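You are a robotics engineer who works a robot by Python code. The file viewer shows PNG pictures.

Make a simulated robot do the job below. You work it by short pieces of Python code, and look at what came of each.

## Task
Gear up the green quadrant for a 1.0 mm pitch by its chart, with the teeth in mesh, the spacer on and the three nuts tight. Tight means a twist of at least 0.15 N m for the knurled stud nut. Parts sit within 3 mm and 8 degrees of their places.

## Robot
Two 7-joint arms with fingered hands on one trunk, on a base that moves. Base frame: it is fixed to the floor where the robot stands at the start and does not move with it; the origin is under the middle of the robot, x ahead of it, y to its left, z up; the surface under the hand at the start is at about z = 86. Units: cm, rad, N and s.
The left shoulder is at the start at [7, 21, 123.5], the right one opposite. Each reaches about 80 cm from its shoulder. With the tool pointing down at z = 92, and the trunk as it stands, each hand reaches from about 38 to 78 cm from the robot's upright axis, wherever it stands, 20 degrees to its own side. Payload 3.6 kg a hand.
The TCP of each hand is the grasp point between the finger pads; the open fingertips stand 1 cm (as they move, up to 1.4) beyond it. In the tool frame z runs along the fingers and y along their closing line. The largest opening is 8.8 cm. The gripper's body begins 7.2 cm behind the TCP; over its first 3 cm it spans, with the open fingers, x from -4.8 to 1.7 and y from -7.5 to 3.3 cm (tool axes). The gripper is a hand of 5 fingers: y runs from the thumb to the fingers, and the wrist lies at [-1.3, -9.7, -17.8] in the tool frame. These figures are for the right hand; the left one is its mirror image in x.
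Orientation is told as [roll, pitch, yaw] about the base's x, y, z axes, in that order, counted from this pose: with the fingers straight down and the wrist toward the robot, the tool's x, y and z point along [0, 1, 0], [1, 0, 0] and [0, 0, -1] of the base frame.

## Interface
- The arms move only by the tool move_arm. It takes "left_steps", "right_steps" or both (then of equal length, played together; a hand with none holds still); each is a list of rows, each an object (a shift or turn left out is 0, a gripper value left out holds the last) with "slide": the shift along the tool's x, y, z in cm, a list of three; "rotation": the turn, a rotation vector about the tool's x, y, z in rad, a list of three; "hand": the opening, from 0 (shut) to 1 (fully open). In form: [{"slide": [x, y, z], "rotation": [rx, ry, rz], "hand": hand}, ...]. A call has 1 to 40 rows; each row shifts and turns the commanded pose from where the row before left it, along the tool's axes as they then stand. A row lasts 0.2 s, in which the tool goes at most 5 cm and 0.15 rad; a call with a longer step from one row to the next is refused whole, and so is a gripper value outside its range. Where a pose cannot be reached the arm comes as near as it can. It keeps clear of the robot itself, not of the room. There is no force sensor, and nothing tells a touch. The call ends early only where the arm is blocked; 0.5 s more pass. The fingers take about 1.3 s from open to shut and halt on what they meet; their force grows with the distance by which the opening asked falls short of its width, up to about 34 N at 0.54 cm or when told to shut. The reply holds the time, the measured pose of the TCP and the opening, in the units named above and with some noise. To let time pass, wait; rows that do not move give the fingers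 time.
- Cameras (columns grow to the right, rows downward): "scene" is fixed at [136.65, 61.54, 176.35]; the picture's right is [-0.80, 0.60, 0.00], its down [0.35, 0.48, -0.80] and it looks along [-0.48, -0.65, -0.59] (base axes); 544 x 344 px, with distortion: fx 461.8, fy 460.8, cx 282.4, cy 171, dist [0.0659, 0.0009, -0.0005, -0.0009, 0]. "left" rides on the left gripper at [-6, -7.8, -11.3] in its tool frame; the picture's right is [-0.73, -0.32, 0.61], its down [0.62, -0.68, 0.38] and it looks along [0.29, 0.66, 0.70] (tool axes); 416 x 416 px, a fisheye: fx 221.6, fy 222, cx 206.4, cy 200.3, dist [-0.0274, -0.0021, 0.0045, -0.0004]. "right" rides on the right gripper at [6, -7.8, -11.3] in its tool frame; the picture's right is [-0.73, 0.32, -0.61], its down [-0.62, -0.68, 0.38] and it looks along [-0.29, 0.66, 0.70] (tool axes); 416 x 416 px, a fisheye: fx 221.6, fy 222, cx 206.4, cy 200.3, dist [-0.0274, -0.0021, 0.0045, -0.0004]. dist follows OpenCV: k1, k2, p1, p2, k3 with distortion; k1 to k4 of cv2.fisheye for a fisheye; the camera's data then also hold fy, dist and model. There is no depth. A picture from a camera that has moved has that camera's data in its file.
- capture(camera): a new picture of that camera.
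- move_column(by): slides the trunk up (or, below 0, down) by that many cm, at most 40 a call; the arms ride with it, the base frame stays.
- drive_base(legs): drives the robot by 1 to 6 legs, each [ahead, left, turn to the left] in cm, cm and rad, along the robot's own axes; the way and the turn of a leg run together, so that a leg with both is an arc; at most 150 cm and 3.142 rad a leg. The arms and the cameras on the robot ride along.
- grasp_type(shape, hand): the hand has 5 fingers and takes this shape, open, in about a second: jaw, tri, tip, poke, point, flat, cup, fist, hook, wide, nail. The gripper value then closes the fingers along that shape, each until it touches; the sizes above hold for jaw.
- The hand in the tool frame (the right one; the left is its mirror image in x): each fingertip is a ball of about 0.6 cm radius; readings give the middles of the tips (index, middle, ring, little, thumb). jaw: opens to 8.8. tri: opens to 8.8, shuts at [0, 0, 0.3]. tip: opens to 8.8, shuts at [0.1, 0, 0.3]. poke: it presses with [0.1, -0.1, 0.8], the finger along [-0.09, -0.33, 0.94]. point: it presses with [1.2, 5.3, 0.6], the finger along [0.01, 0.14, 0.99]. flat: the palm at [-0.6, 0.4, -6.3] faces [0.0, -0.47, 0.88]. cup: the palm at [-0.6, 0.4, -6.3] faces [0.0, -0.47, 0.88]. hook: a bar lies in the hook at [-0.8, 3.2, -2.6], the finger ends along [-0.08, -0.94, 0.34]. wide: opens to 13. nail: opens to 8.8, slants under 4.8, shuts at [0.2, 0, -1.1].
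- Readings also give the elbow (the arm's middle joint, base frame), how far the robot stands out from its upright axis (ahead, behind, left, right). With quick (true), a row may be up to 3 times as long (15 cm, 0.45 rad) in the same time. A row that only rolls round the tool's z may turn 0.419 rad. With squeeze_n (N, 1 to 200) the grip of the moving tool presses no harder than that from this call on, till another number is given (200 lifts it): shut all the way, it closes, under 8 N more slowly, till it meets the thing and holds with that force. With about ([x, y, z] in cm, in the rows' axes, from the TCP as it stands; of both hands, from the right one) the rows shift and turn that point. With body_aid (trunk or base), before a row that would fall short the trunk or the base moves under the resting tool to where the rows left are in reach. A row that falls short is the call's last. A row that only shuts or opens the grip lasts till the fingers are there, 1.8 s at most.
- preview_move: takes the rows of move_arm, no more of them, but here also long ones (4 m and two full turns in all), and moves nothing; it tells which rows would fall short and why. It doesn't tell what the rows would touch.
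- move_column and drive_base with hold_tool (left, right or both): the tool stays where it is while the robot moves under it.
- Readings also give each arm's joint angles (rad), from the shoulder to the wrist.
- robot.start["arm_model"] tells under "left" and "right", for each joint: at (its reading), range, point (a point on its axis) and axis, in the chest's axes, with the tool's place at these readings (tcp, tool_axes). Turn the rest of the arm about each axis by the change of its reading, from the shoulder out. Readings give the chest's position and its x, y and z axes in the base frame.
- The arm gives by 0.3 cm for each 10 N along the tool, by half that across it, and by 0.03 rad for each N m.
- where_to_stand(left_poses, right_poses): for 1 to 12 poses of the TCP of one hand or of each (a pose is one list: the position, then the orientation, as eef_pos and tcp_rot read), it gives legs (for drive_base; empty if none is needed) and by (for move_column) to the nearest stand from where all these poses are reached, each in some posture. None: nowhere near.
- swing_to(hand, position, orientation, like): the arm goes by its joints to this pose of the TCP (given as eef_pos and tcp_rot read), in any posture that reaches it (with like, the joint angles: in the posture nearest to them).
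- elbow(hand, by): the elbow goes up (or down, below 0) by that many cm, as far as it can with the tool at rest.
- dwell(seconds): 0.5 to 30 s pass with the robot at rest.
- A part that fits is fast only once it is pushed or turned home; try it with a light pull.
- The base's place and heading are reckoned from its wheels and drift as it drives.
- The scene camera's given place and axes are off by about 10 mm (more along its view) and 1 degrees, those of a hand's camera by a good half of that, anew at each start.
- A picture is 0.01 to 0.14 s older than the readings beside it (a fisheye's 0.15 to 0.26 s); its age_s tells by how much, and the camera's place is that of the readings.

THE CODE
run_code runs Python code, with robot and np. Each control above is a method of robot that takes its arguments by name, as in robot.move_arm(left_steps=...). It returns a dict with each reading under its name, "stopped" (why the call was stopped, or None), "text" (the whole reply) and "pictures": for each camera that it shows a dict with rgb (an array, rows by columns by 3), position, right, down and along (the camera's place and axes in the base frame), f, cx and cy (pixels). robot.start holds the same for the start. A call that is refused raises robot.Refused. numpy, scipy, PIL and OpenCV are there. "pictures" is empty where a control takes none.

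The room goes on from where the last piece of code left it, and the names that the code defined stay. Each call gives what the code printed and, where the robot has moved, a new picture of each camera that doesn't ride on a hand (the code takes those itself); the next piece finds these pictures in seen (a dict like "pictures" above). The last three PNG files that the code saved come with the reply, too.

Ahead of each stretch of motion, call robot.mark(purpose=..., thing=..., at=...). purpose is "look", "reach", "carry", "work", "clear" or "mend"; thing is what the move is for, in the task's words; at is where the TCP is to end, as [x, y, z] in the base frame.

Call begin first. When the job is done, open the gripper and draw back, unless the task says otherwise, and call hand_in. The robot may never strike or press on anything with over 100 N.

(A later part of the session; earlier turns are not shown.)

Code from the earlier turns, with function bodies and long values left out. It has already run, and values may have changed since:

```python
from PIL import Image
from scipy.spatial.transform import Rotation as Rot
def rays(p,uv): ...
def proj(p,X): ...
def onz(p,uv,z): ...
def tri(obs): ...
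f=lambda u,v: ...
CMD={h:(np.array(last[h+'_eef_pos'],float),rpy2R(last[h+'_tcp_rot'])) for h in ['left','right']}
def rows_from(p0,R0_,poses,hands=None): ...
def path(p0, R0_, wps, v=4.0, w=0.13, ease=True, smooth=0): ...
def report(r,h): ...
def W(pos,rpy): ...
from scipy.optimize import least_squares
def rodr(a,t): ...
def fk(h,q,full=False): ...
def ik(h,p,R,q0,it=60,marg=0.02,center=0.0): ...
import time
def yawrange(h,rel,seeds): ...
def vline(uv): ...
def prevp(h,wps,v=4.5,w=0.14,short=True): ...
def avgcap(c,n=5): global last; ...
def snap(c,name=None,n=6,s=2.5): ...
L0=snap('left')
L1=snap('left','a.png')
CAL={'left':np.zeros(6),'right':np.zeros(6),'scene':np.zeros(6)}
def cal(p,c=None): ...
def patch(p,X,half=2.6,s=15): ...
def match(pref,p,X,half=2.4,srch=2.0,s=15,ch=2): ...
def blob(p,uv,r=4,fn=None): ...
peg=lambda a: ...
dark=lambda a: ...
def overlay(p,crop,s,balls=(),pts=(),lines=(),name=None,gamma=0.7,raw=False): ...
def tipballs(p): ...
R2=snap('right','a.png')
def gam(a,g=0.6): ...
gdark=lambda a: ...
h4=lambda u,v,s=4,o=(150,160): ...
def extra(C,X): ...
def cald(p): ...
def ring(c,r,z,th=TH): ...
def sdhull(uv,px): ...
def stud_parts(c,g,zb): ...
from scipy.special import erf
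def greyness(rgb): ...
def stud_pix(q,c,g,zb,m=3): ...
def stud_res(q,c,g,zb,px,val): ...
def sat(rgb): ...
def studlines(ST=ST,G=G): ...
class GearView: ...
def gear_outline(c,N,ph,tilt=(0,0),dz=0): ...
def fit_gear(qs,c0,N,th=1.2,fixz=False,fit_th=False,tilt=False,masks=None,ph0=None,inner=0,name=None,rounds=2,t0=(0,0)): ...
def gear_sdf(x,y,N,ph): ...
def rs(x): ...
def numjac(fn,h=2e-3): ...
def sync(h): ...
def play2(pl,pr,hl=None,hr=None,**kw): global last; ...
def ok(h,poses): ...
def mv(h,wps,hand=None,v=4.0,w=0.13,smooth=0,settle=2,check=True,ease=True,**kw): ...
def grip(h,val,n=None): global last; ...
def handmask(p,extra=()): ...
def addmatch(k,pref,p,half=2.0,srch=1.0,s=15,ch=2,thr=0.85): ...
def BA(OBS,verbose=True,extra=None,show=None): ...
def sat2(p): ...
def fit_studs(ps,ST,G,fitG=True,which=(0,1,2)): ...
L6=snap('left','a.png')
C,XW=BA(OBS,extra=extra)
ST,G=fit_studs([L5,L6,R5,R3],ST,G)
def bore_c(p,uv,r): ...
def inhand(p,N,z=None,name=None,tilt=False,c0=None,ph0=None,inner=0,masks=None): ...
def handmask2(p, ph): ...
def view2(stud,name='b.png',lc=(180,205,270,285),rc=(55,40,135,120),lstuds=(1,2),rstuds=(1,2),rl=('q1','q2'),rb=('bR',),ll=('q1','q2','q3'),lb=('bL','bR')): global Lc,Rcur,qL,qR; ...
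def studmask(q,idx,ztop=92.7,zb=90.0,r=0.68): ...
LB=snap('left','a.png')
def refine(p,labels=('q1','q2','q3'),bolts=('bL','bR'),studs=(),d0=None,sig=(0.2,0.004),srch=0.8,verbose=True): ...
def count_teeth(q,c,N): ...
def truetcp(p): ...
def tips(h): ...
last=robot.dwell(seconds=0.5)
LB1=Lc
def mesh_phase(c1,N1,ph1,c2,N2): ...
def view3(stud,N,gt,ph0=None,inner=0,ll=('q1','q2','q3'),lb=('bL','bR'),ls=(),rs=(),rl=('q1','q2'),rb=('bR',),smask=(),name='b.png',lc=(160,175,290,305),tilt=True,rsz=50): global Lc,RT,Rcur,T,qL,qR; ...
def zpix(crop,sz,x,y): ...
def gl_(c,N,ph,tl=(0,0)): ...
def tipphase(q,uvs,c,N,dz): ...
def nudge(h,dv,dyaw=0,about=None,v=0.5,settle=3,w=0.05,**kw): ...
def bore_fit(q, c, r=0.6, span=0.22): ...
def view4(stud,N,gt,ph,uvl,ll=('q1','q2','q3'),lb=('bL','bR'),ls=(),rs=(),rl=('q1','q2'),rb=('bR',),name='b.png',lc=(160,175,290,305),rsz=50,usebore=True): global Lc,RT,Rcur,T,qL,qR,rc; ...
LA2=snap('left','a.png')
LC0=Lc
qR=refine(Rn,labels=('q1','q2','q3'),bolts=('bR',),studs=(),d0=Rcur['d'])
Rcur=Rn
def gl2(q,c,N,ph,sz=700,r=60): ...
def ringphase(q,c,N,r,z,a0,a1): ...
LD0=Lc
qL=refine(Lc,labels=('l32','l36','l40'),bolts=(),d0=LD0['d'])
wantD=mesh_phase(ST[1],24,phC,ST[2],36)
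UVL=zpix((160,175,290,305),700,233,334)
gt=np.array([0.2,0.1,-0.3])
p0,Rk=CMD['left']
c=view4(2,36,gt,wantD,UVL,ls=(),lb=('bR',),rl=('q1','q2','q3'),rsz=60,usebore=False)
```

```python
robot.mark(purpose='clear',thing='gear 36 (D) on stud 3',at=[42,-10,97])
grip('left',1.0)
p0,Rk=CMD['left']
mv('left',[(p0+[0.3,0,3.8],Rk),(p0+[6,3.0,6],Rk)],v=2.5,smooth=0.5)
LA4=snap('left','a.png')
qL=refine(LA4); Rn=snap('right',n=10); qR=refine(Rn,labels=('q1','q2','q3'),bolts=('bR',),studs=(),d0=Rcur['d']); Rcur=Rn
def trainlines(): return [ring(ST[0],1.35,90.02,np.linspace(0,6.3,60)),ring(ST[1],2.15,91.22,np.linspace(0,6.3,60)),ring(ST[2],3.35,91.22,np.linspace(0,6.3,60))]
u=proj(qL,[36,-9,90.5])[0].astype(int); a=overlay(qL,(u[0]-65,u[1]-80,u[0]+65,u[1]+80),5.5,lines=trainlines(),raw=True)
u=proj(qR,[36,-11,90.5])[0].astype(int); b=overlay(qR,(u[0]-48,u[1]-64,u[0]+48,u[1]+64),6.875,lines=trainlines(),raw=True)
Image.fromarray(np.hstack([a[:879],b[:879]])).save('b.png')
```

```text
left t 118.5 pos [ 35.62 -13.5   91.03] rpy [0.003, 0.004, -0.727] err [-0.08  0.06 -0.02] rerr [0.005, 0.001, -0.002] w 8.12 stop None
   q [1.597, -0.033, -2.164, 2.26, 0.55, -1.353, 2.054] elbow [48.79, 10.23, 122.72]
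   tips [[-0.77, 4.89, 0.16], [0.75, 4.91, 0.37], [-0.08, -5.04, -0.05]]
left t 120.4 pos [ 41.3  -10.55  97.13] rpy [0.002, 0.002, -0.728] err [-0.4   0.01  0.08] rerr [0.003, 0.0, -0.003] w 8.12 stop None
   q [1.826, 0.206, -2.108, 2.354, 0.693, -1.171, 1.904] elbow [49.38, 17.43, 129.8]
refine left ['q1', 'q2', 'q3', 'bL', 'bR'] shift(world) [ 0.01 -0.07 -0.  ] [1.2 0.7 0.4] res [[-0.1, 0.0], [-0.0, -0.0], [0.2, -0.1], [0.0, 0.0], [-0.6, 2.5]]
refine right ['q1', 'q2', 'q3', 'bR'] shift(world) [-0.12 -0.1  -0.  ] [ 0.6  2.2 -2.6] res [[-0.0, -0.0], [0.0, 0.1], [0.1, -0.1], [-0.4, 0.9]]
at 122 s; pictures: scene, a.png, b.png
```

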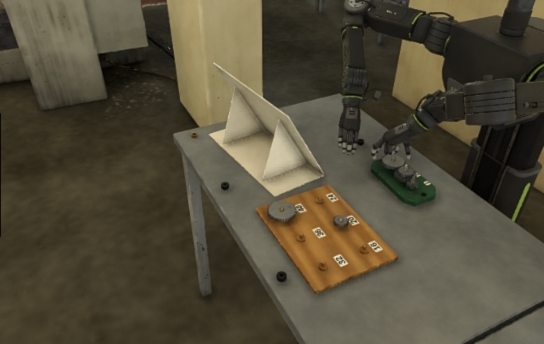

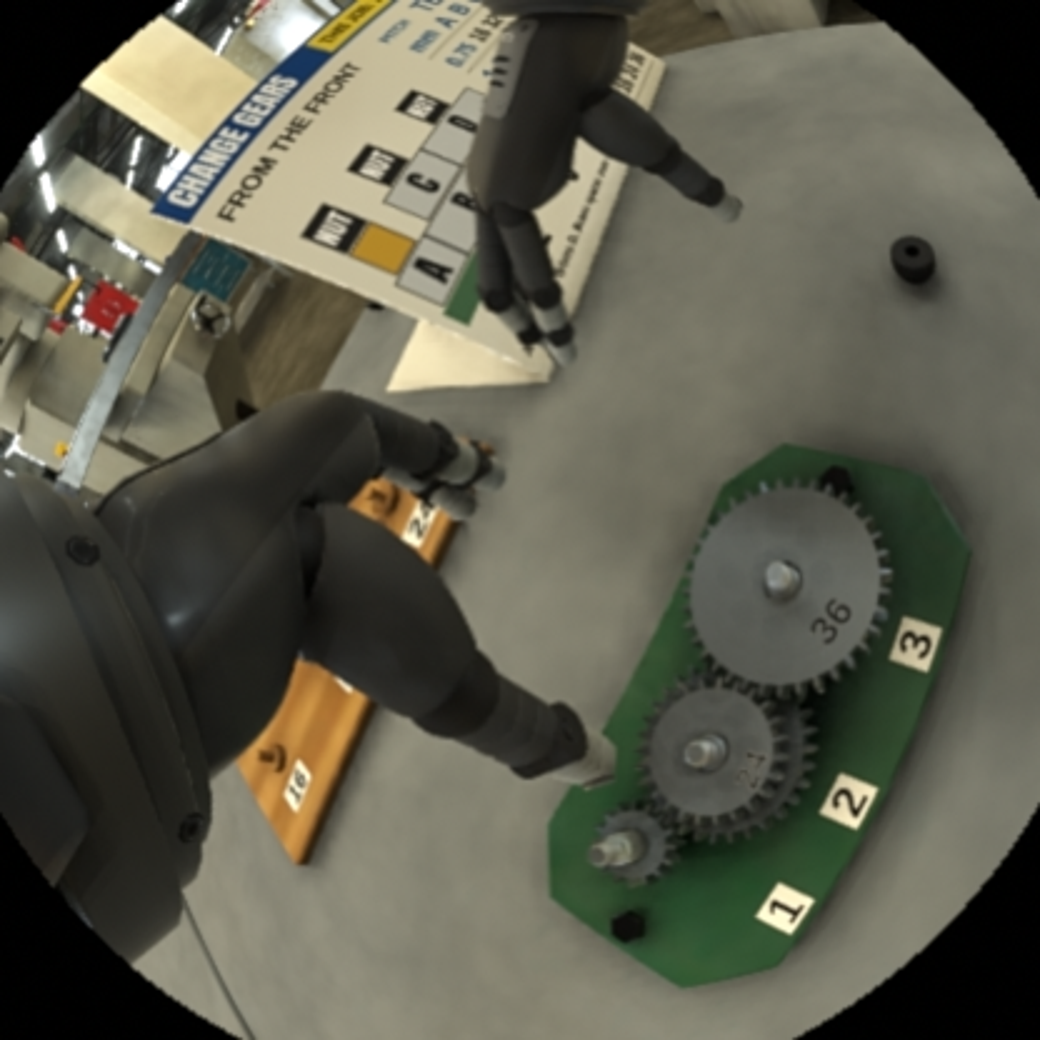

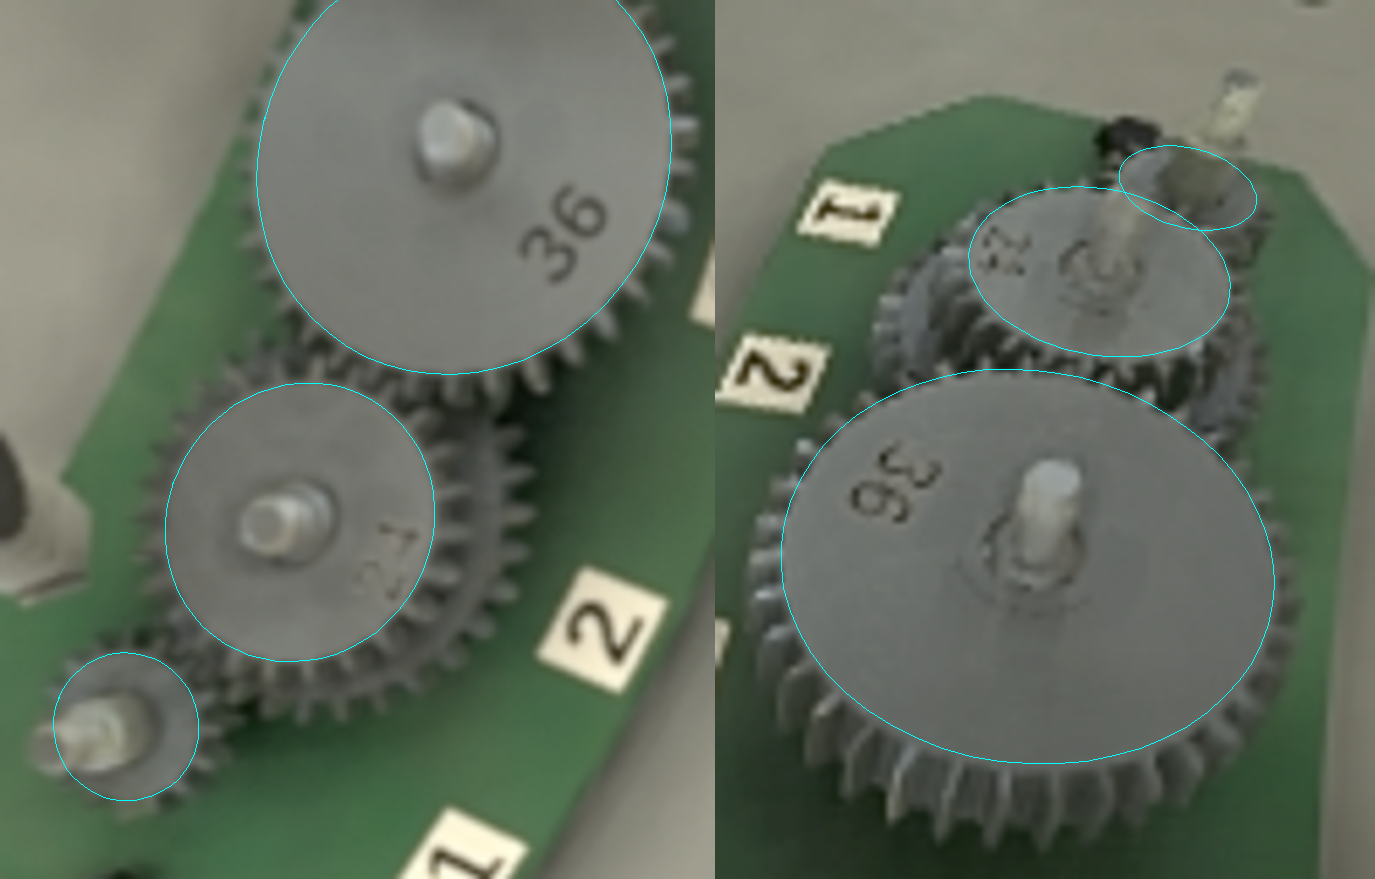

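```python
def cyl_pts(c,r,z0,z1,ch=0.08): return np.vstack([ring(c,r-ch,z0),ring(c,r,z0+ch),ring(c,r,z1-ch),ring(c,r-ch,z1)])
def cyl_data(q,c,r,z0,z1,m=3.5,mask=None):
    uv=proj(q,cyl_pts(c,r,z0,z1)); lo=np.floor(uv.min(0)-m).astype(int); hi=np.ceil(uv.max(0)+m).astype(int)
    U,V=np.meshgrid(np.arange(max(lo[0],0),min(hi[0],q['rgb'].shape[1]-1)+1),np.arange(max(lo[1],0),min(hi[1],q['rgb'].shape[0]-1)+1)); px=np.c_[U.ravel(),V.ravel()]
    sd=sdhull(uv,px); k=np.abs(sd)<m
    if mask is not None: k&=~mask[px[:,1],px[:,0]]
    px=px[k]; val=np.log(q['rgb'][px[:,1],px[:,0]].astype(float).mean(-1)+25); d=px-uv.mean(0); a=np.arctan2(d[:,1],d[:,0])
    return px,val,np.c_[np.ones(len(a)),np.cos(a),np.sin(a),np.cos(2*a),np.sin(2*a)]
def cyl_res(q,c,r,z0,z1,dat):
    px,val,B=dat; s=0.5*(1-erf(sdhull(proj(q,cyl_pts(c,r,z0,z1)),px)/1.1))
    A=np.c_[B[:,:3]*s[:,None],B*(1-s)[:,None]]; w=np.linalg.solve(A.T@A+1e-4*np.eye(8),A.T@val); return (A@w-val)/0.08
def fit_cyl(qs,x0,free=(0,1,2,3,4),masks=None,rounds=2):
    x=np.array(x0,float); free=list(free)
    for it in range(rounds):
        dats=[cyl_data(q,x[:2],*x[2:],m=5 if it==0 else 3,mask=None if masks is None else masks[i]) for i,q in enumerate(qs)]
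        def fn(y):
            z=x.copy(); z[free]+=y
            return np.concatenate([cyl_res(q,z[:2],*z[2:],d) for q,d in zip(qs,dats)])
        s=least_squares(fn,np.zeros(len(free)),jac=numjac(fn),loss='soft_l1'); x[free]+=s.x
    return x
qs=[qR,cald(R2),cald(LA4),cald(LA2),cald(L6)]
nN=fit_cyl(qs,[31.42,-32.14,1.15,85.85,87.3]); print(nN)
def cyl_lines(x): return [ring(x[:2],x[2],x[3],np.linspace(0,6.3,50)),ring(x[:2],x[2],x[4],np.linspace(0,6.3,50)),ring(x[:2],0.4,x[4],np.linspace(0,6.3,50))]
def zoom(q,X,r,sz,lines=(),gamma=0.5):
    u=np.round(proj(q,X)[0]).astype(int); return overlay(q,(u[0]-r,u[1]-r,u[0]+r,u[1]+r),sz/2/r,lines=lines,raw=True,gamma=gamma)[:sz-1,:sz-1]
Image.fromarray(np.hstack([zoom(q,[*nN[:2],86.6],r,460,cyl_lines(nN)) for q,r in ((qR,24),(cald(LA4),16),(cald(L6),14))])).save('a.png')
nFL=fit_cyl([cald(LB),cald(L1),cald(LB1)],[89.97,1.35,*nN[2:]],free=(0,1),masks=[None,None,handmask2(LB1,LB1)]); print(nFL)
nFR=fit_cyl([cald(LB),cald(LD0),cald(LC0)],[83.1,-37.57,*nN[2:]],free=(0,1)); print(nFR)
Image.fromarray(np.hstack([zoom(cald(LB),[*nFL[:2],86.6],18,460,cyl_lines(nFL)),zoom(cald(LD0),[*nFR[:2],86.6],14,460,cyl_lines(nFR)),zoom(cald(LC0),[*nFR[:2],86.6],14,460,cyl_lines(nFR))])).save('b.png')
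```

```text
[ 31.48 -32.17   1.25  86.03  87.32]
[90.04  1.35  1.25 86.03 87.32]
[ 83.19 -37.5    1.25  86.03  87.32]
at 122 s; pictures: a.png, b.png
```

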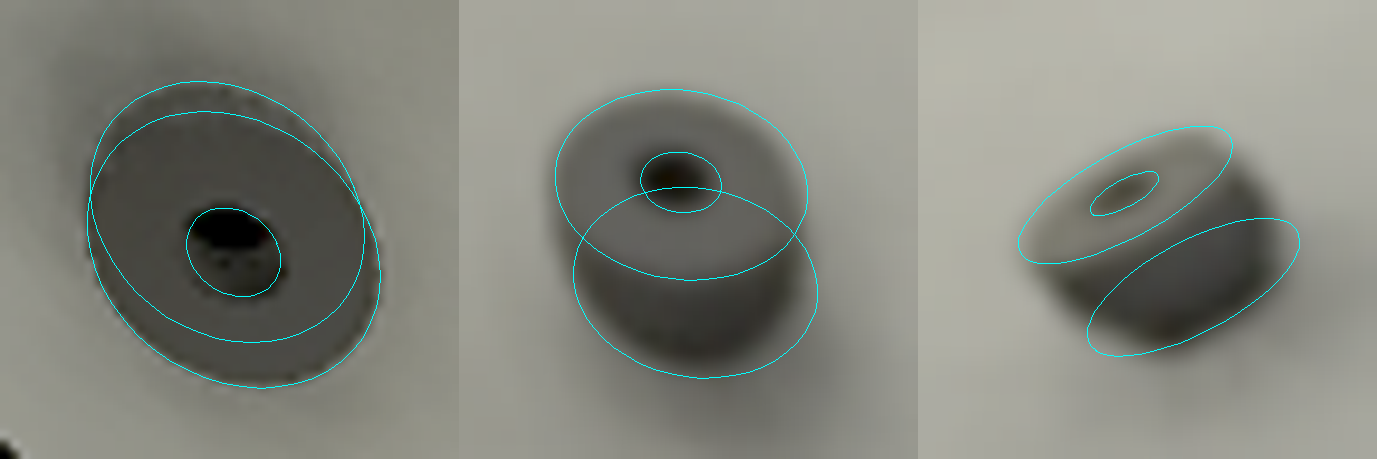

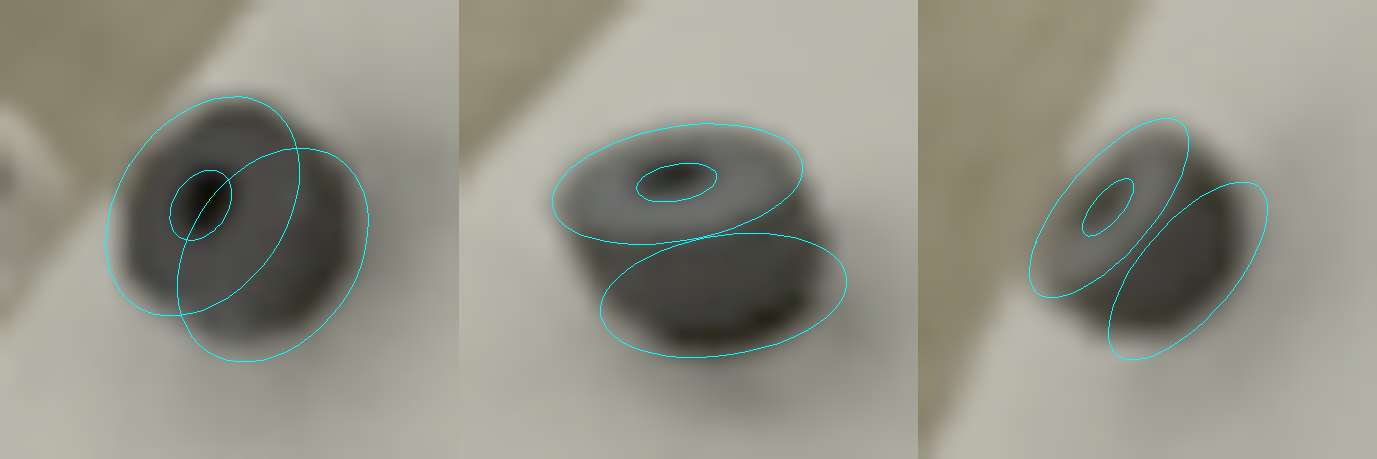

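```python
import re
def asif(base,pos,yaw,dz=0,rp=(0,0)):
    # world pose for a robot standing at base -> same pose relative to the robot as it stands now
    bx,by,bh=base; cx,cy,ch=last['robot x, y, heading']
    v=Rot.from_euler('z',ch-bh).apply([pos[0]-bx,pos[1]-by,0])
    return W([cx+v[0],cy+v[1],pos[2]-dz],[rp[0],rp[1],yaw+ch-bh])
def turnrange(h,base,pos,y0,dz=0,n=24,step=0.2):
    poses=path(*CMD[h],[asif(base,[pos[0],pos[1],pos[2]+4],y0,dz),asif(base,pos,y0,dz)],v=6,w=0.3,ease=False); k=len(poses)
    poses+=[asif(base,pos,y0-step*(i+1),dz) for i in range(n)]
    t=robot.preview_move(**{h+'_steps':rows_from(*CMD[h],poses)})['text'].split('\n')[0]
    if 'every row' in t: return round(step*n,1),''
    bad=[int(x) for x in re.findall(r'\d+',t.split('(')[0])]; why=t.split('(',1)[1][:60]
    return (round(step*(bad[0]-k-1),1) if bad[0]>k else -1),why
t=time.time()
for base,dz in [((-2,-2,0),0),((-6,-2,0),0),((-4,-12,0),0),((-4,-12,0),8),((-8,-14,0),4)]:
    for h,y0 in (('left',0.4),('left',0.8),('right',0.9)):
        print(base,dz,h,y0,[turnrange(h,base,[*ST[i],92.3],y0,dz) for i in (1,)])
print(time.time()-t)
```

```text
(-2, -2, 0) 0 left 0.4 [(4.2, "row 26: the arm would meet the robot's body; short by 0.1 cm")]
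(-2, -2, 0) 0 left 0.8 [(4.6, "row 30: the arm would meet the robot's body; short by 0.0 cm")]
(-2, -2, 0) 0 right 0.9 [(0.6, 'row 7: the arm would meet the other arm; short by 0.0 cm and')]
(-6, -2, 0) 0 left 0.4 [(3.6, 'row 23: joint 3, 6 at its end (1 is at the shoulder); short ')]
(-6, -2, 0) 0 left 0.8 [(4.0, 'row 27: joint 3, 6 at its end (1 is at the shoulder); short ')]
(-6, -2, 0) 0 right 0.9 [(0.6, 'row 7: the arm would meet the other arm; short by 0.0 cm and')]
(-4, -12, 0) 0 left 0.4 [(4.8, '')]
(-4, -12, 0) 0 left 0.8 [(4.8, '')]
(-4, -12, 0) 0 right 0.9 [(-1, 'row 4: the arm would meet the other arm; short by 2.4 cm and')]
(-4, -12, 0) 8 left 0.4 [(4.8, '')]
(-4, -12, 0) 8 left 0.8 [(4.8, '')]
(-4, -12, 0) 8 right 0.9 [(-1, 'row 3: the arm would meet the other arm; short by 1.3 cm and')]
(-8, -14, 0) 4 left 0.4 [(4.4, 'row 27: joint 6, 7 at its end (1 is at the shoulder); short ')]
(-8, -14, 0) 4 left 0.8 [(4.8, '')]
(-8, -14, 0) 4 right 0.9 [(-1, 'row 4: the arm would meet the other arm; short by 2.0 cm and')]
14.804185152053833
at 125 s; pictures: scene
```

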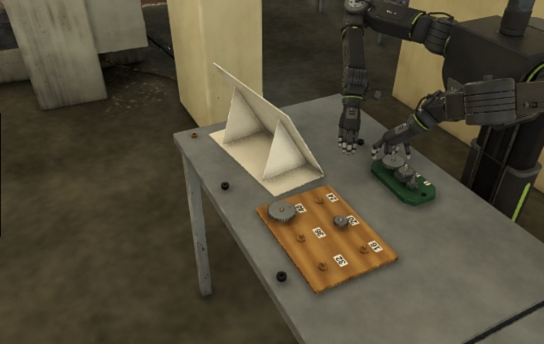

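```python
La=snap('left'); Ra=snap('right',n=10)
def diffim(a,b):
    x=a['rgb'].astype(float); y=b['rgb'].astype(float); y*=x.mean()/y.mean(); return np.clip(np.abs(x-y)*5,0,255).astype(np.uint8)
Image.fromarray(np.hstack([diffim(La,LA4),diffim(Ra,Rcur)])).resize((1664,832)).save('a.png')
print(La['position'],LA4['position'],Ra['position'],Rcur['position'])
print(ringphase(cald(LA4),ST[2],36,3.5,91.15,2.3,4.4),ringphase(refine(La,bolts=('bL',)),ST[2],36,3.5,91.15,2.3,4.4))
print(ringphase(cald(LA4),ST[1],24,2.3,91.15,2.0,3.6),ringphase(cald(La),ST[1],24,2.3,91.15,2.0,3.6))
```

```text
[ 31.6   -9.77 108.46] [ 31.6   -9.77 108.47] [ 33.25 -26.68 105.5 ] [ 33.25 -26.68 105.5 ]
refine left ['q1', 'q2', 'q3', 'bL'] shift(world) [ 0.   -0.04  0.06] [-0.3  0.2 -0.5] res [[-0.0, 0.0], [-0.0, -0.0], [0.0, 0.0], [0.2, 0.1]]
(np.float64(0.084), np.float64(23.4)) (np.float64(0.085), np.float64(22.2))
(np.float64(0.21), np.float64(18.1)) (np.float64(0.208), np.float64(17.0))
at 128 s; pictures: a.png
```

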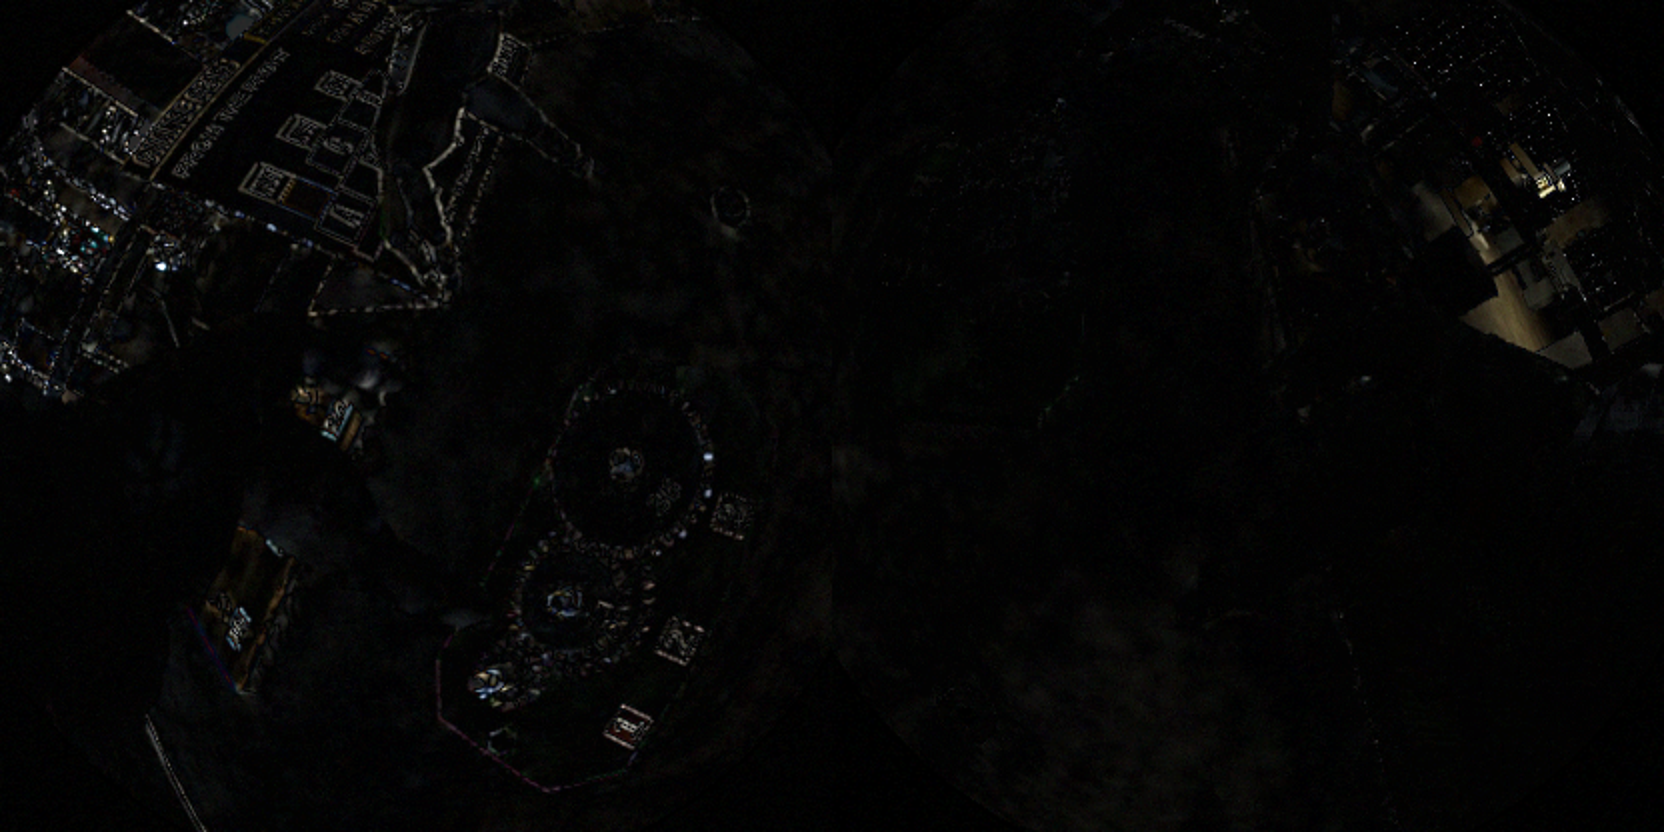

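```python
sync('left');sync('right')
BF=(16.0,-1.7,-0.182); BN=(-3,-9,0)
for b in (BF,(14.5,-1.4,-0.182)):
  for yw in (-0.3,):
    print(b,yw,end=' '); prevp('left',[asif(b,[90.04,1.35,93],yw),asif(b,[90.04,1.35,86.9],yw)])
for yw in (0.0,0.4,0.7):
    print('N',yw,end=' '); prevp('right',[asif(BN,[31.48,-32.17,96],yw),asif(BN,[31.48,-32.17,86.9],yw)])
print(turnrange('left',BN,[*ST[1],92.3],0.6,n=26))
rel=np.array([ST[2][0]-BN[0],ST[2][1]-BN[1],92.3-123.5]); print(yawrange('right',rel,[last['right_joint angles']]))
```

```text
(16.0, -1.7, -0.182) -0.3 12 every row is in reach
(14.5, -1.4, -0.182) -0.3 12 left hand would fall short: row 12 (row 12: the arm is stretched; short by 0.9 cm and 0.0 rad; the last pose is in reach with the trunk moved by -5.0 cm; with body_aid the robot looks for a place from which the rows are in reach)
N 0.0 9 right hand would fall short: row 5, 6, 7 (row 5: joint 4 at its end (1 is at the shoulder); short by 1.0 cm and 0.14 rad; another posture of the arm reaches the last pose; with body_aid the robot looks for a place from which the rows are in reach)
N 0.4 7 right hand would fall short: row 4, 5 (row 4: joint 4 at its end (1 is at the shoulder); short by 0.5 cm and 0.035 rad; another posture of the arm reaches the last pose; with body_aid the robot looks for a place from which the rows are in reach)
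N 0.7 4 every row is in reach
(5.2, '')
[([-2.9, 1.4], [1.3, 0.7, -1.8, 2.3, -2.6, 1.1, -1.9])]
at 130 s; pictures: scene
```

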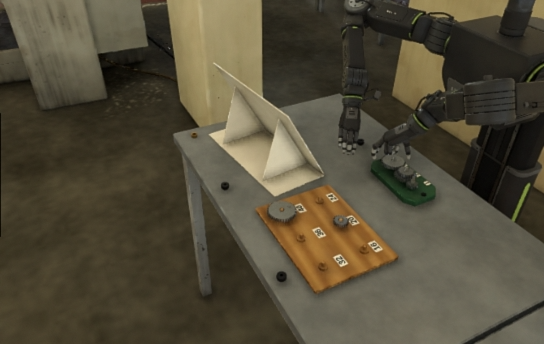

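```python
BF=(16.5,-1.8,-0.182)
robot.mark(purpose='reach',thing='far nut (for stud 2)',at=[90.04,1.35,87.0])
pl=path(*CMD['left'],[W([60,-4,98],[0,0,-0.5]),asif(BF,[89.3,1.5,94],-0.3)],smooth=0.8)
pr=path(*CMD['right'],[asif(BN,[31.48,-32.17,95],0.7)],v=2)
assert ok('left',pl) and ok('right',pr)
play2(pl,pr,hl=0.48)
cx,cy,ch=last['robot x, y, heading']; v=Rot.from_euler('z',-ch).apply([BF[0]-cx,BF[1]-cy,0]); print(v)
last=robot.drive_base(legs=[[round(v[0],1),0,0]]); print(last['stopped'],last['robot x, y, heading'],last['clock'])
last=robot.dwell(seconds=0.5); sync('left');sync('right'); report(last,'left'); report(last,'right')
Lc=snap('left','a.png')
```

```text
left t 133.2 pos [81.56  3.1  93.88] rpy [0.002, 0.0, -0.297] err [ 0.1   0.13 -0.12] rerr [0.002, -0.001, 0.003] w 4.16 stop None
   q [1.569, 0.389, -2.047, 0.969, 1.426, -0.62, 0.688] elbow [49.89, 23.07, 122.42]
right t 133.2 pos [ 38.56 -29.55  95.25] rpy [-0.003, 0.004, 0.525] err [ 0.18 -0.19  0.25] rerr [-0.005, 0.002, 0.007] w 8.77 stop None
   q [1.799, 1.555, -2.271, 2.47, -2.206, 0.672, -2.726] elbow [8.84, -52.85, 122.58]
[ 7.98 -0.03  0.  ]
None [16.78, -1.96, -0.182] 135.2
left t 135.7 pos [89.64  1.71 94.12] rpy [0.003, 0.0, -0.297] err [0. 0. 0.] rerr [0.0, 0.0, 0.0] w 4.16 stop None
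   q [1.569, 0.389, -2.047, 0.97, 1.424, -0.62, 0.689] elbow [57.77, 21.31, 122.51]
right t 135.7 pos [ 46.81 -31.01  95.07] rpy [-0.006, -0.002, 0.526] err [0. 0. 0.] rerr [0.0, 0.0, 0.0] w 8.77 stop None
   q [1.798, 1.557, -2.272, 2.473, -2.222, 0.668, -2.719] elbow [16.98, -54.23, 122.26]
at 136 s; pictures: scene, a.png
```

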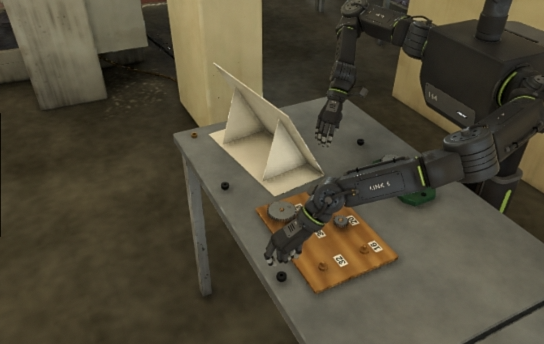

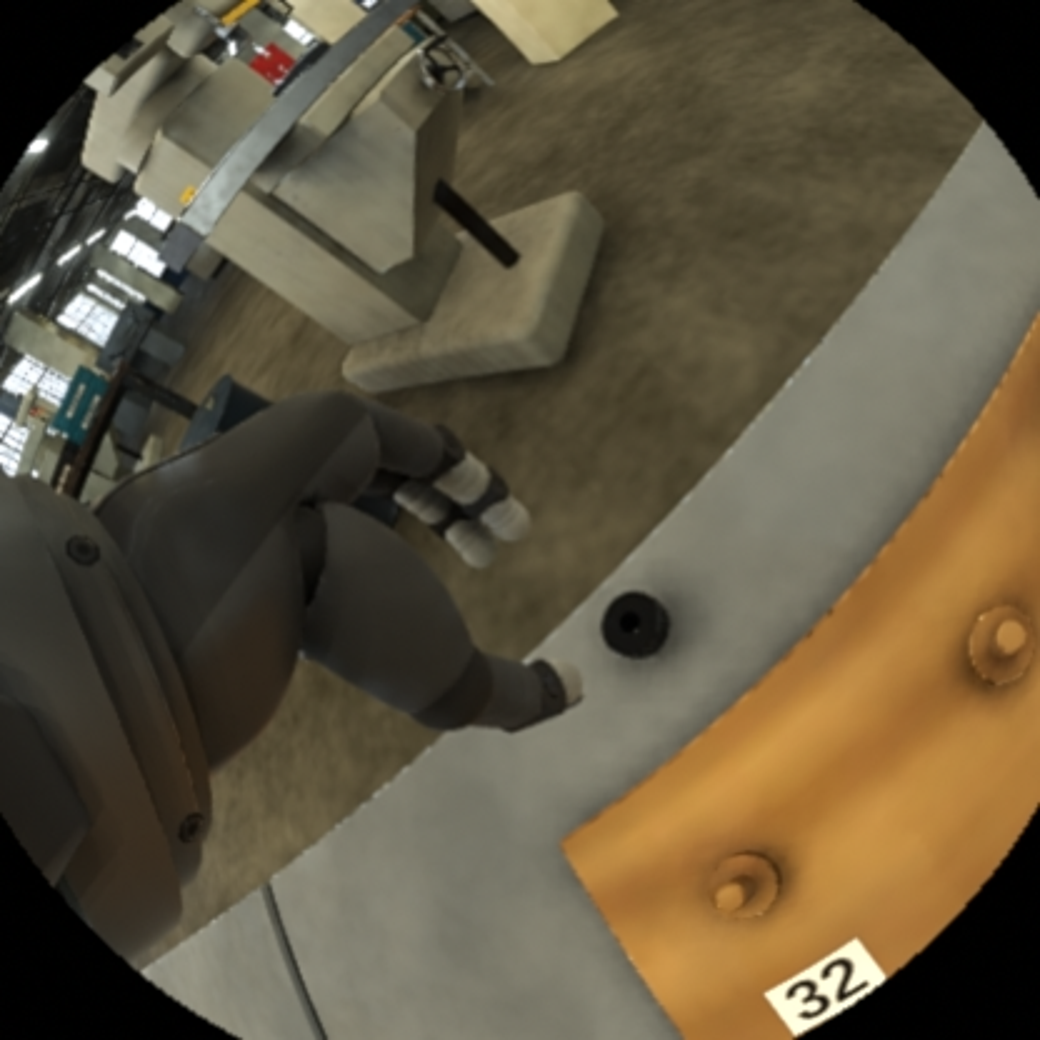

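```python
NUT=[1.25,86.03,87.32]
def findnut(p,guess,masks=None,zfree=False,q=None):
    q=q or cal(p); u=proj(q,[*guess,86.7])[0]; r=int(1.9/np.linalg.norm(q['position']-[*guess,86.7])*222)
    u=blob(p,u,r,dark); c=onz(q,[u],86.7)[0]
    return fit_cyl([q],[c[0],c[1],*NUT],free=(0,1),masks=masks)
n1=findnut(Lc,[90.04,1.35]); LN1=Lc; print(n1)
mv('left',[W([n1[0],n1[1],89.6],[0,0,-0.3])],v=2)
Lc=snap('left','a.png'); n2=findnut(Lc,n1[:2],[handmask2(Lc,Lc)]); print(n2,Lc['R'].T@(np.array([*n2[:2],87.32])-Lc['tcp']))
print(fit_cyl([cal(LN1),cal(Lc)],n2,masks=[None,handmask2(Lc,Lc)]))
Image.fromarray(zoom(cal(Lc),[*n2[:2],87.5],55,800,cyl_lines(n2))).save('b.png')
```

```text
[89.91  1.21  1.25 86.03 87.32]
left t 136.9 pos [90.06  1.17 89.42] rpy [0.003, 0.001, -0.297] err [ 0.15 -0.04 -0.18] rerr [0.003, 0.0, 0.003] w 4.16 stop None
   q [1.449, 0.314, -2.014, 0.808, 1.435, -0.562, 0.621] elbow [57.55, 19.31, 118.74]
[89.6   1.01  1.25 86.03 87.32] [-0.29 -0.39  2.1 ]
[90.98  1.5   1.37 84.07 85.34]
at 137 s; pictures: scene, a.png, b.png
```

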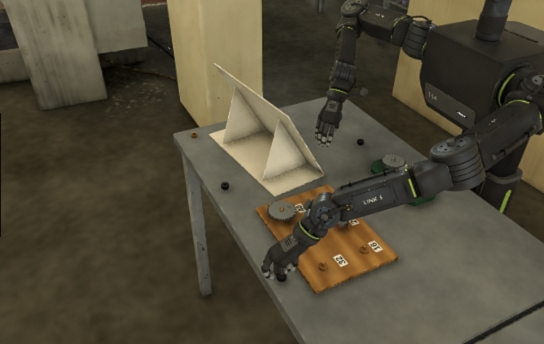

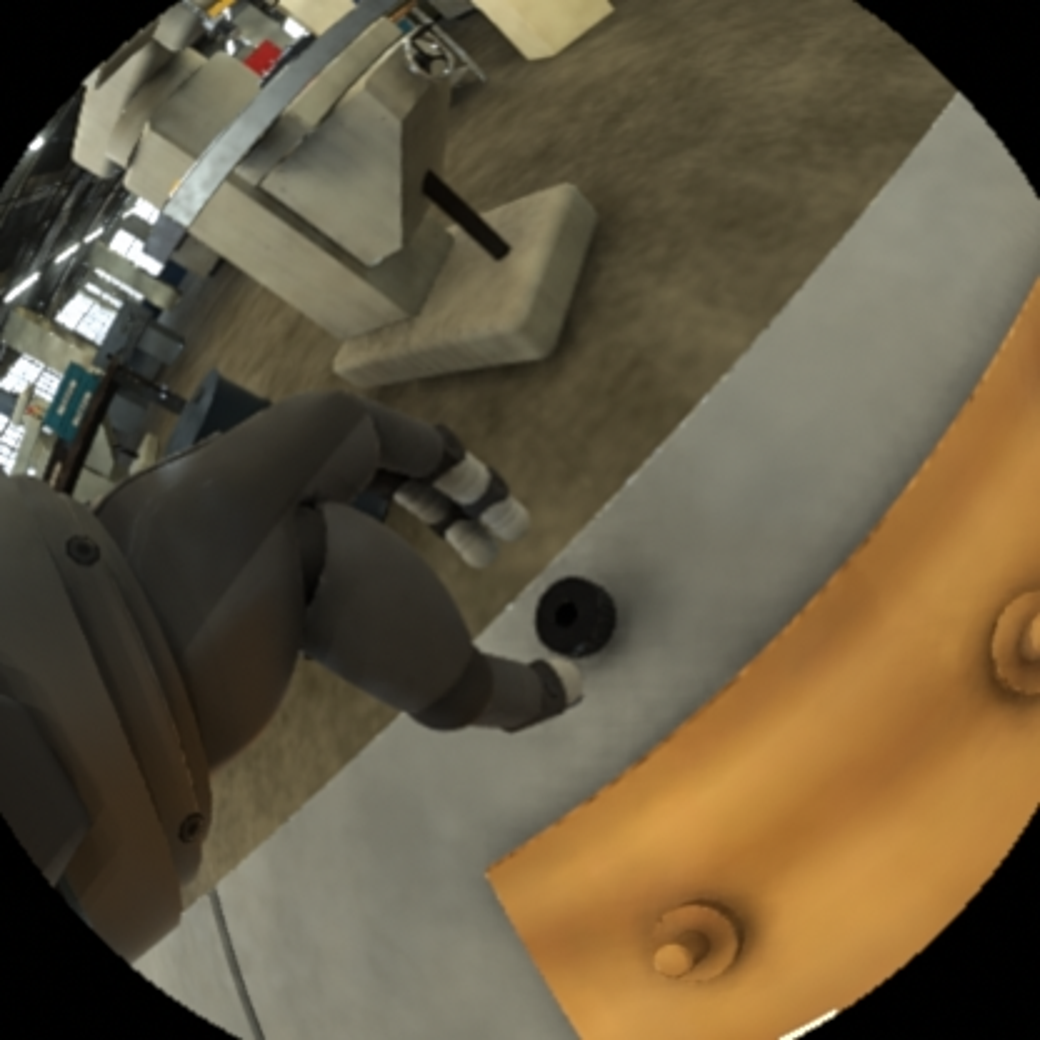

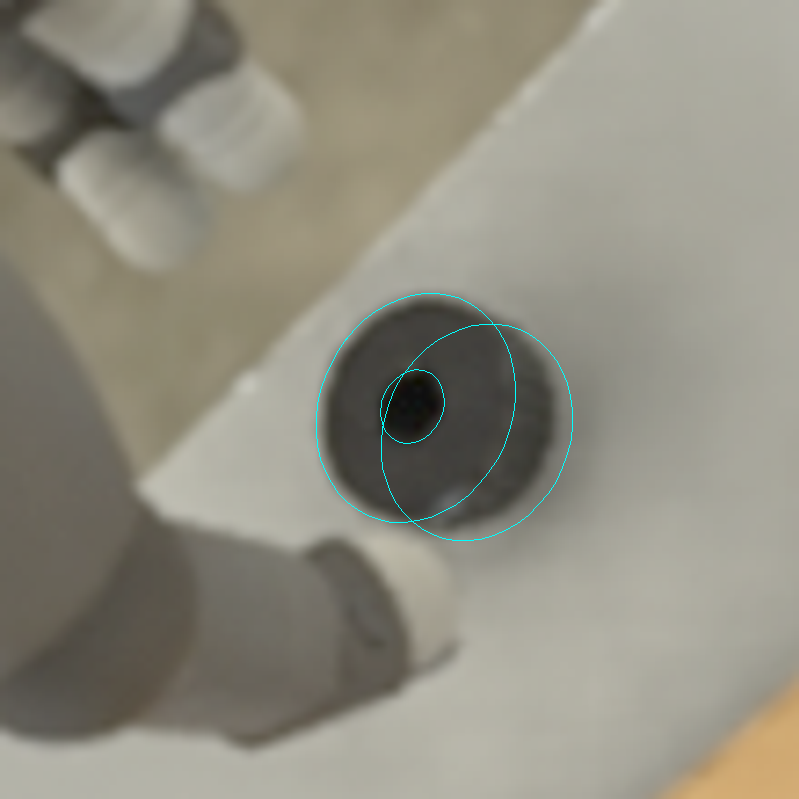

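```python
def pnp(p,X,U,sig=(0.4,0.003),w=0.4):
    X=np.array(X,float);U=np.array(U,float)
    fn=lambda dd:np.r_[((proj(cal(p,CAL[p['name']]+dd*[1,1,1,.05,.05,.05]),X)-U)/w).ravel(),dd[:3]/sig[0],dd[3:]*.05/sig[1]]
    s=least_squares(fn,np.zeros(6),jac=numjac(fn)); p['d']=s.x*[1,1,1,.05,.05,.05]
    print('pnp shift',cald(p)['position']-cal(p)['position'],(proj(cald(p),X)-U).round(1).tolist()); return cald(p)
Image.fromarray(np.hstack([zoom(cal(Lc),[79.8,5.11,88.4],30,600),zoom(cald(LD0),[79.8,5.11,88.4],30,600)])).save('b.png')
corner=tri([(cald(LD0),f(323,778)),(cald(L0),f(622,446)),(cald(LB),f(499,646))]); print(corner)
qL=pnp(Lc,[[*nFL[:2],87.32],XW['p32'],corner[0]],[blob(Lc,f(568,612),6,dark),f(673,961),f(486,875)]); T,RT=truetcp(Lc); print(T,RT.T@(np.array([*nFL[:2],87.32])-T))
q1_=pnp(LN1,[[*nFL[:2],87.32],XW['p32'],corner[0],XW['p36']],[blob(LN1,f(629,622),5,dark),f(730,897),f(563,844),f(1009,636)]); print(truetcp(LN1)[0])
```

```text
(array([86.02,  9.71, 86.56]), [array([0.8, 0.5]), array([-0.4, -1. ]), array([0.5, 1.3])])
pnp shift [0.16 0.35 0.32] [[-0.7, 0.1], [-0.2, 1.3], [1.3, -1.8]]
[90.23  1.4  89.72] [-0.1  -0.17  2.4 ]
pnp shift [ 0.08  0.19 -0.04] [[-0.4, 0.3], [0.2, 0.4], [0.1, -1.2], [0.2, 0.2]]
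[89.74  1.85 94.09]
at 137 s; pictures: b.png
```

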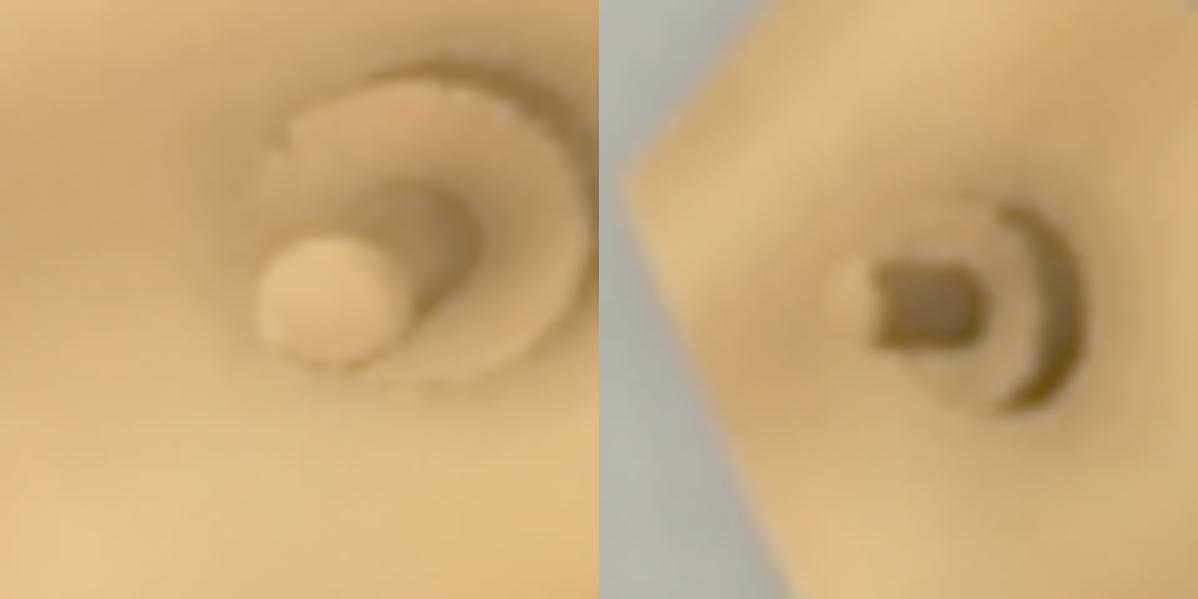

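```python
p0,Rk=CMD['left']
mv('left',[(p0+[-0.22,-0.05,-1.0],Rk),(p0+[-0.22,-0.05,-2.6],Rk)],v=0.9)
Lc=snap('left','a.png')
uv=blob(Lc,proj(cal(Lc),Lc['tcp']+Lc['R']@[0,0,-0.2])[0],9,dark); print(uv*2.5)
q=cal(Lc); d=Lc['R'].T@rays(q,[uv])[0]; o=Lc['R'].T@(q['position']-Lc['tcp'])
for z in (-0.4,-0.2,0): print('tool',o+d*(z-o[2])/d[2])
Image.fromarray(zoom(q,Lc['tcp'],55,800)).save('b.png'); tips('left')
```

```text
left t 138.3 pos [89.62  1.21 86.96] rpy [0.003, -0.002, -0.297] err [-0.07  0.05 -0.04] rerr [0.002, -0.003, 0.003] w 4.16 stop None
   q [1.393, 0.293, -2.009, 0.757, 1.415, -0.525, 0.618] elbow [57.47, 18.54, 117.35]
[508.33 588.82]
tool [-0.01  0.06 -0.4 ]
tool [ 0.1   0.21 -0.2 ]
tool [0.21 0.35 0.  ]
   w 4.16 tips [[-0.72, 2.69, 0.32], [0.63, 2.74, 0.28], [-0.01, -2.66, 0.2]]
at 138 s; pictures: scene, a.png, b.png
```

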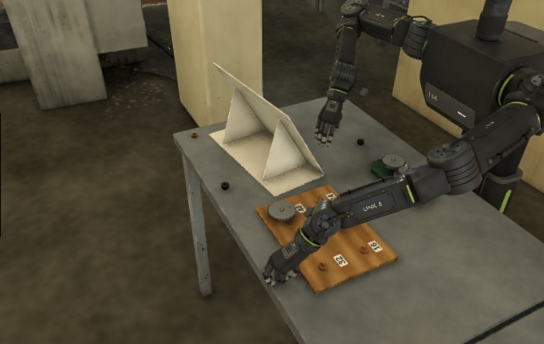

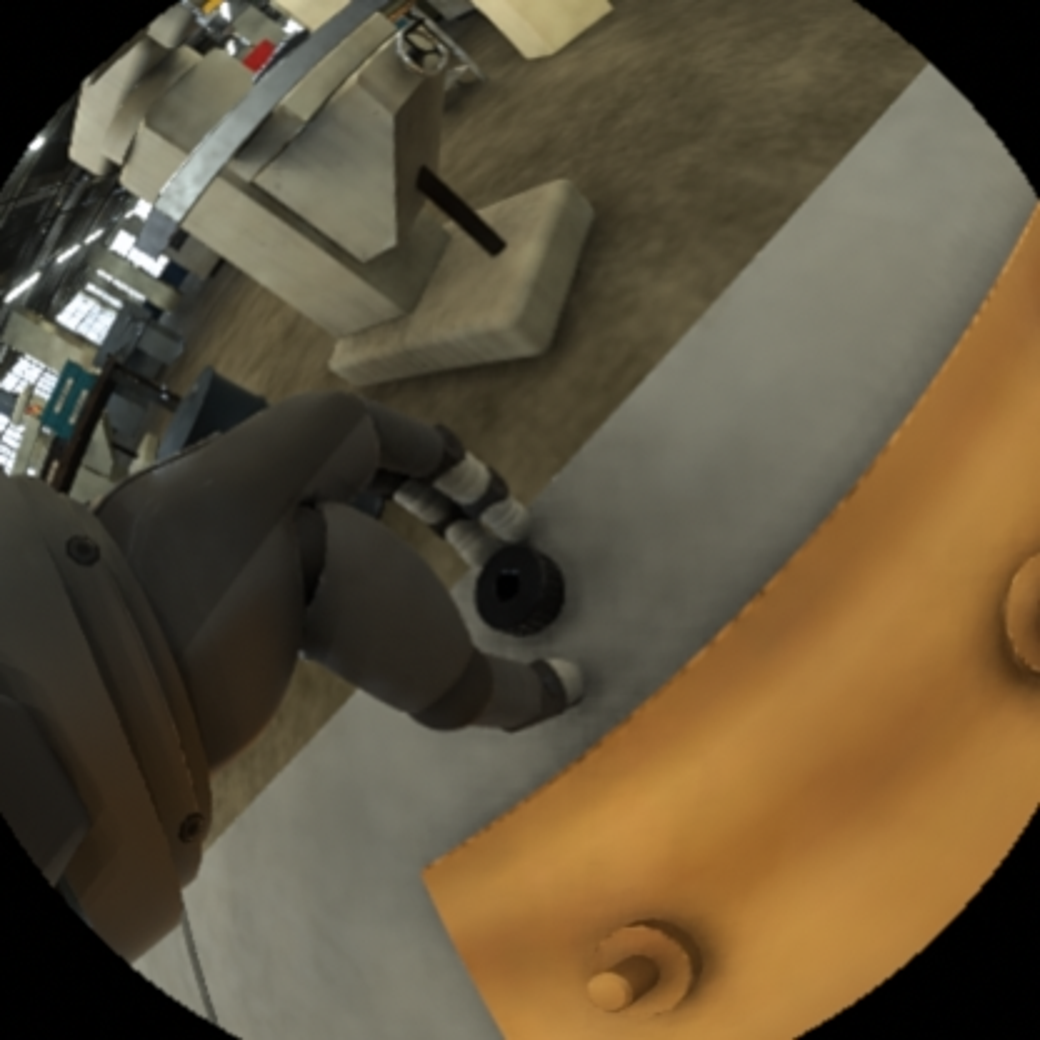

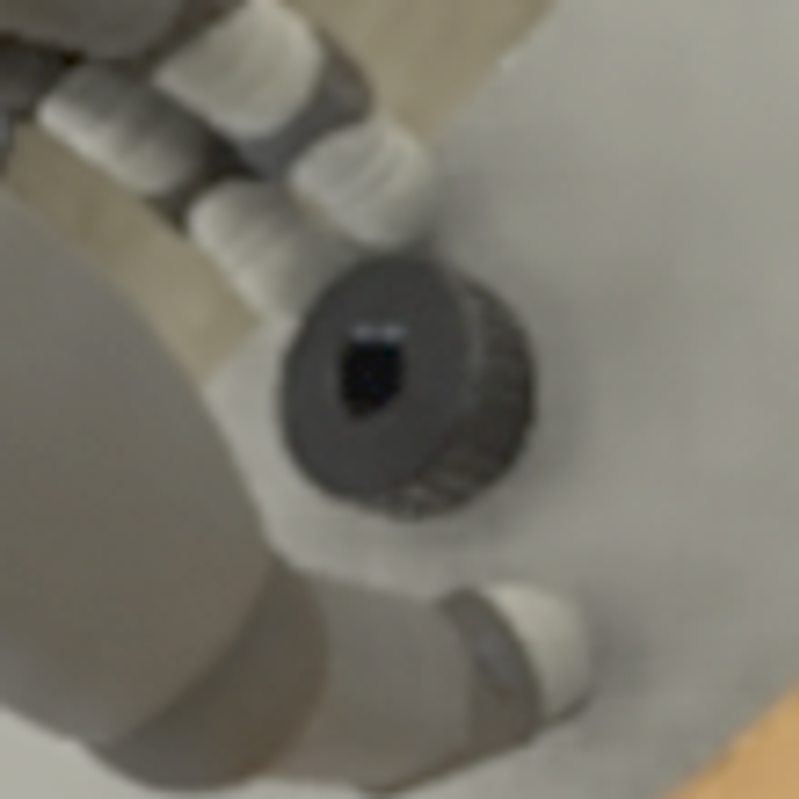

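```python
qL=pnp(Lc,[[*nFL[:2],87.32],XW['p32'],corner[0]],[f(508,586),f(610,991),f(424,873)]); T,RT=truetcp(Lc); print(T,RT.T@(np.array([*nFL[:2],87.32])-T))
dz=float(np.clip(87.08-T[2],-0.3,0.1))
nudge('left',[0.15,-0.03,dz],settle=0)
grip('left',0,12)
robot.mark(purpose='carry',thing='nut to stud 2',at=[36.44,-7.59,93.5])
p0,Rk=CMD['left']
mv('left',[(p0,Rk)],settle=1,verbose=False); tips('left')
mv('left',[(p0+[0,0,2.0],Rk)],v=0.7,settle=2); tips('left')
Lc=snap('left','a.png'); Image.fromarray(zoom(cal(Lc),Lc['tcp'],45,800)).save('b.png')
```

```text
pnp shift [0.17 0.27 0.04] [[-0.6, -0.0], [-0.3, 0.8], [1.3, -1.1]]
[89.79  1.38 86.97] [ 0.05  0.25 -0.35]
left t 138.7 pos [89.65  1.2  86.96] rpy [0.003, 0.0, -0.296] err [-0.19  0.07 -0.14] rerr [0.003, -0.001, 0.004] w 4.2 stop None
   q [1.391, 0.29, -2.004, 0.75, 1.422, -0.529, 0.607] elbow [57.32, 18.42, 117.09]
left t 139.8 pos [89.8   1.19 87.06] rpy [0.002, -0.002, -0.298] err [-0.04  0.06 -0.04] rerr [0.001, -0.003, 0.002] w 1.9 stop None
   q [1.393, 0.29, -2.004, 0.75, 1.421, -0.529, 0.609] elbow [57.55, 18.34, 116.99]
   tips [[-0.77, 1.48, 0.37], [0.64, 1.44, 0.36], [0.03, -1.94, 0.36]]
   w 1.53 tips [[-0.82, 1.46, 0.47], [0.75, 1.22, 0.33], [0.05, -1.73, 0.29]]
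left t 142.8 pos [89.86  1.07 89.01] rpy [0.002, 0.0, -0.295] err [ 0.02 -0.06 -0.09] rerr [0.002, -0.001, 0.005] w 1.52 stop None
   q [1.435, 0.316, -1.998, 0.813, 1.403, -0.564, 0.637] elbow [57.41, 19.01, 118.25]
   w 1.52 tips [[-0.82, 1.46, 0.47], [0.75, 1.22, 0.33], [0.05, -1.73, 0.29]]
at 143 s; pictures: scene, a.png, b.png
```

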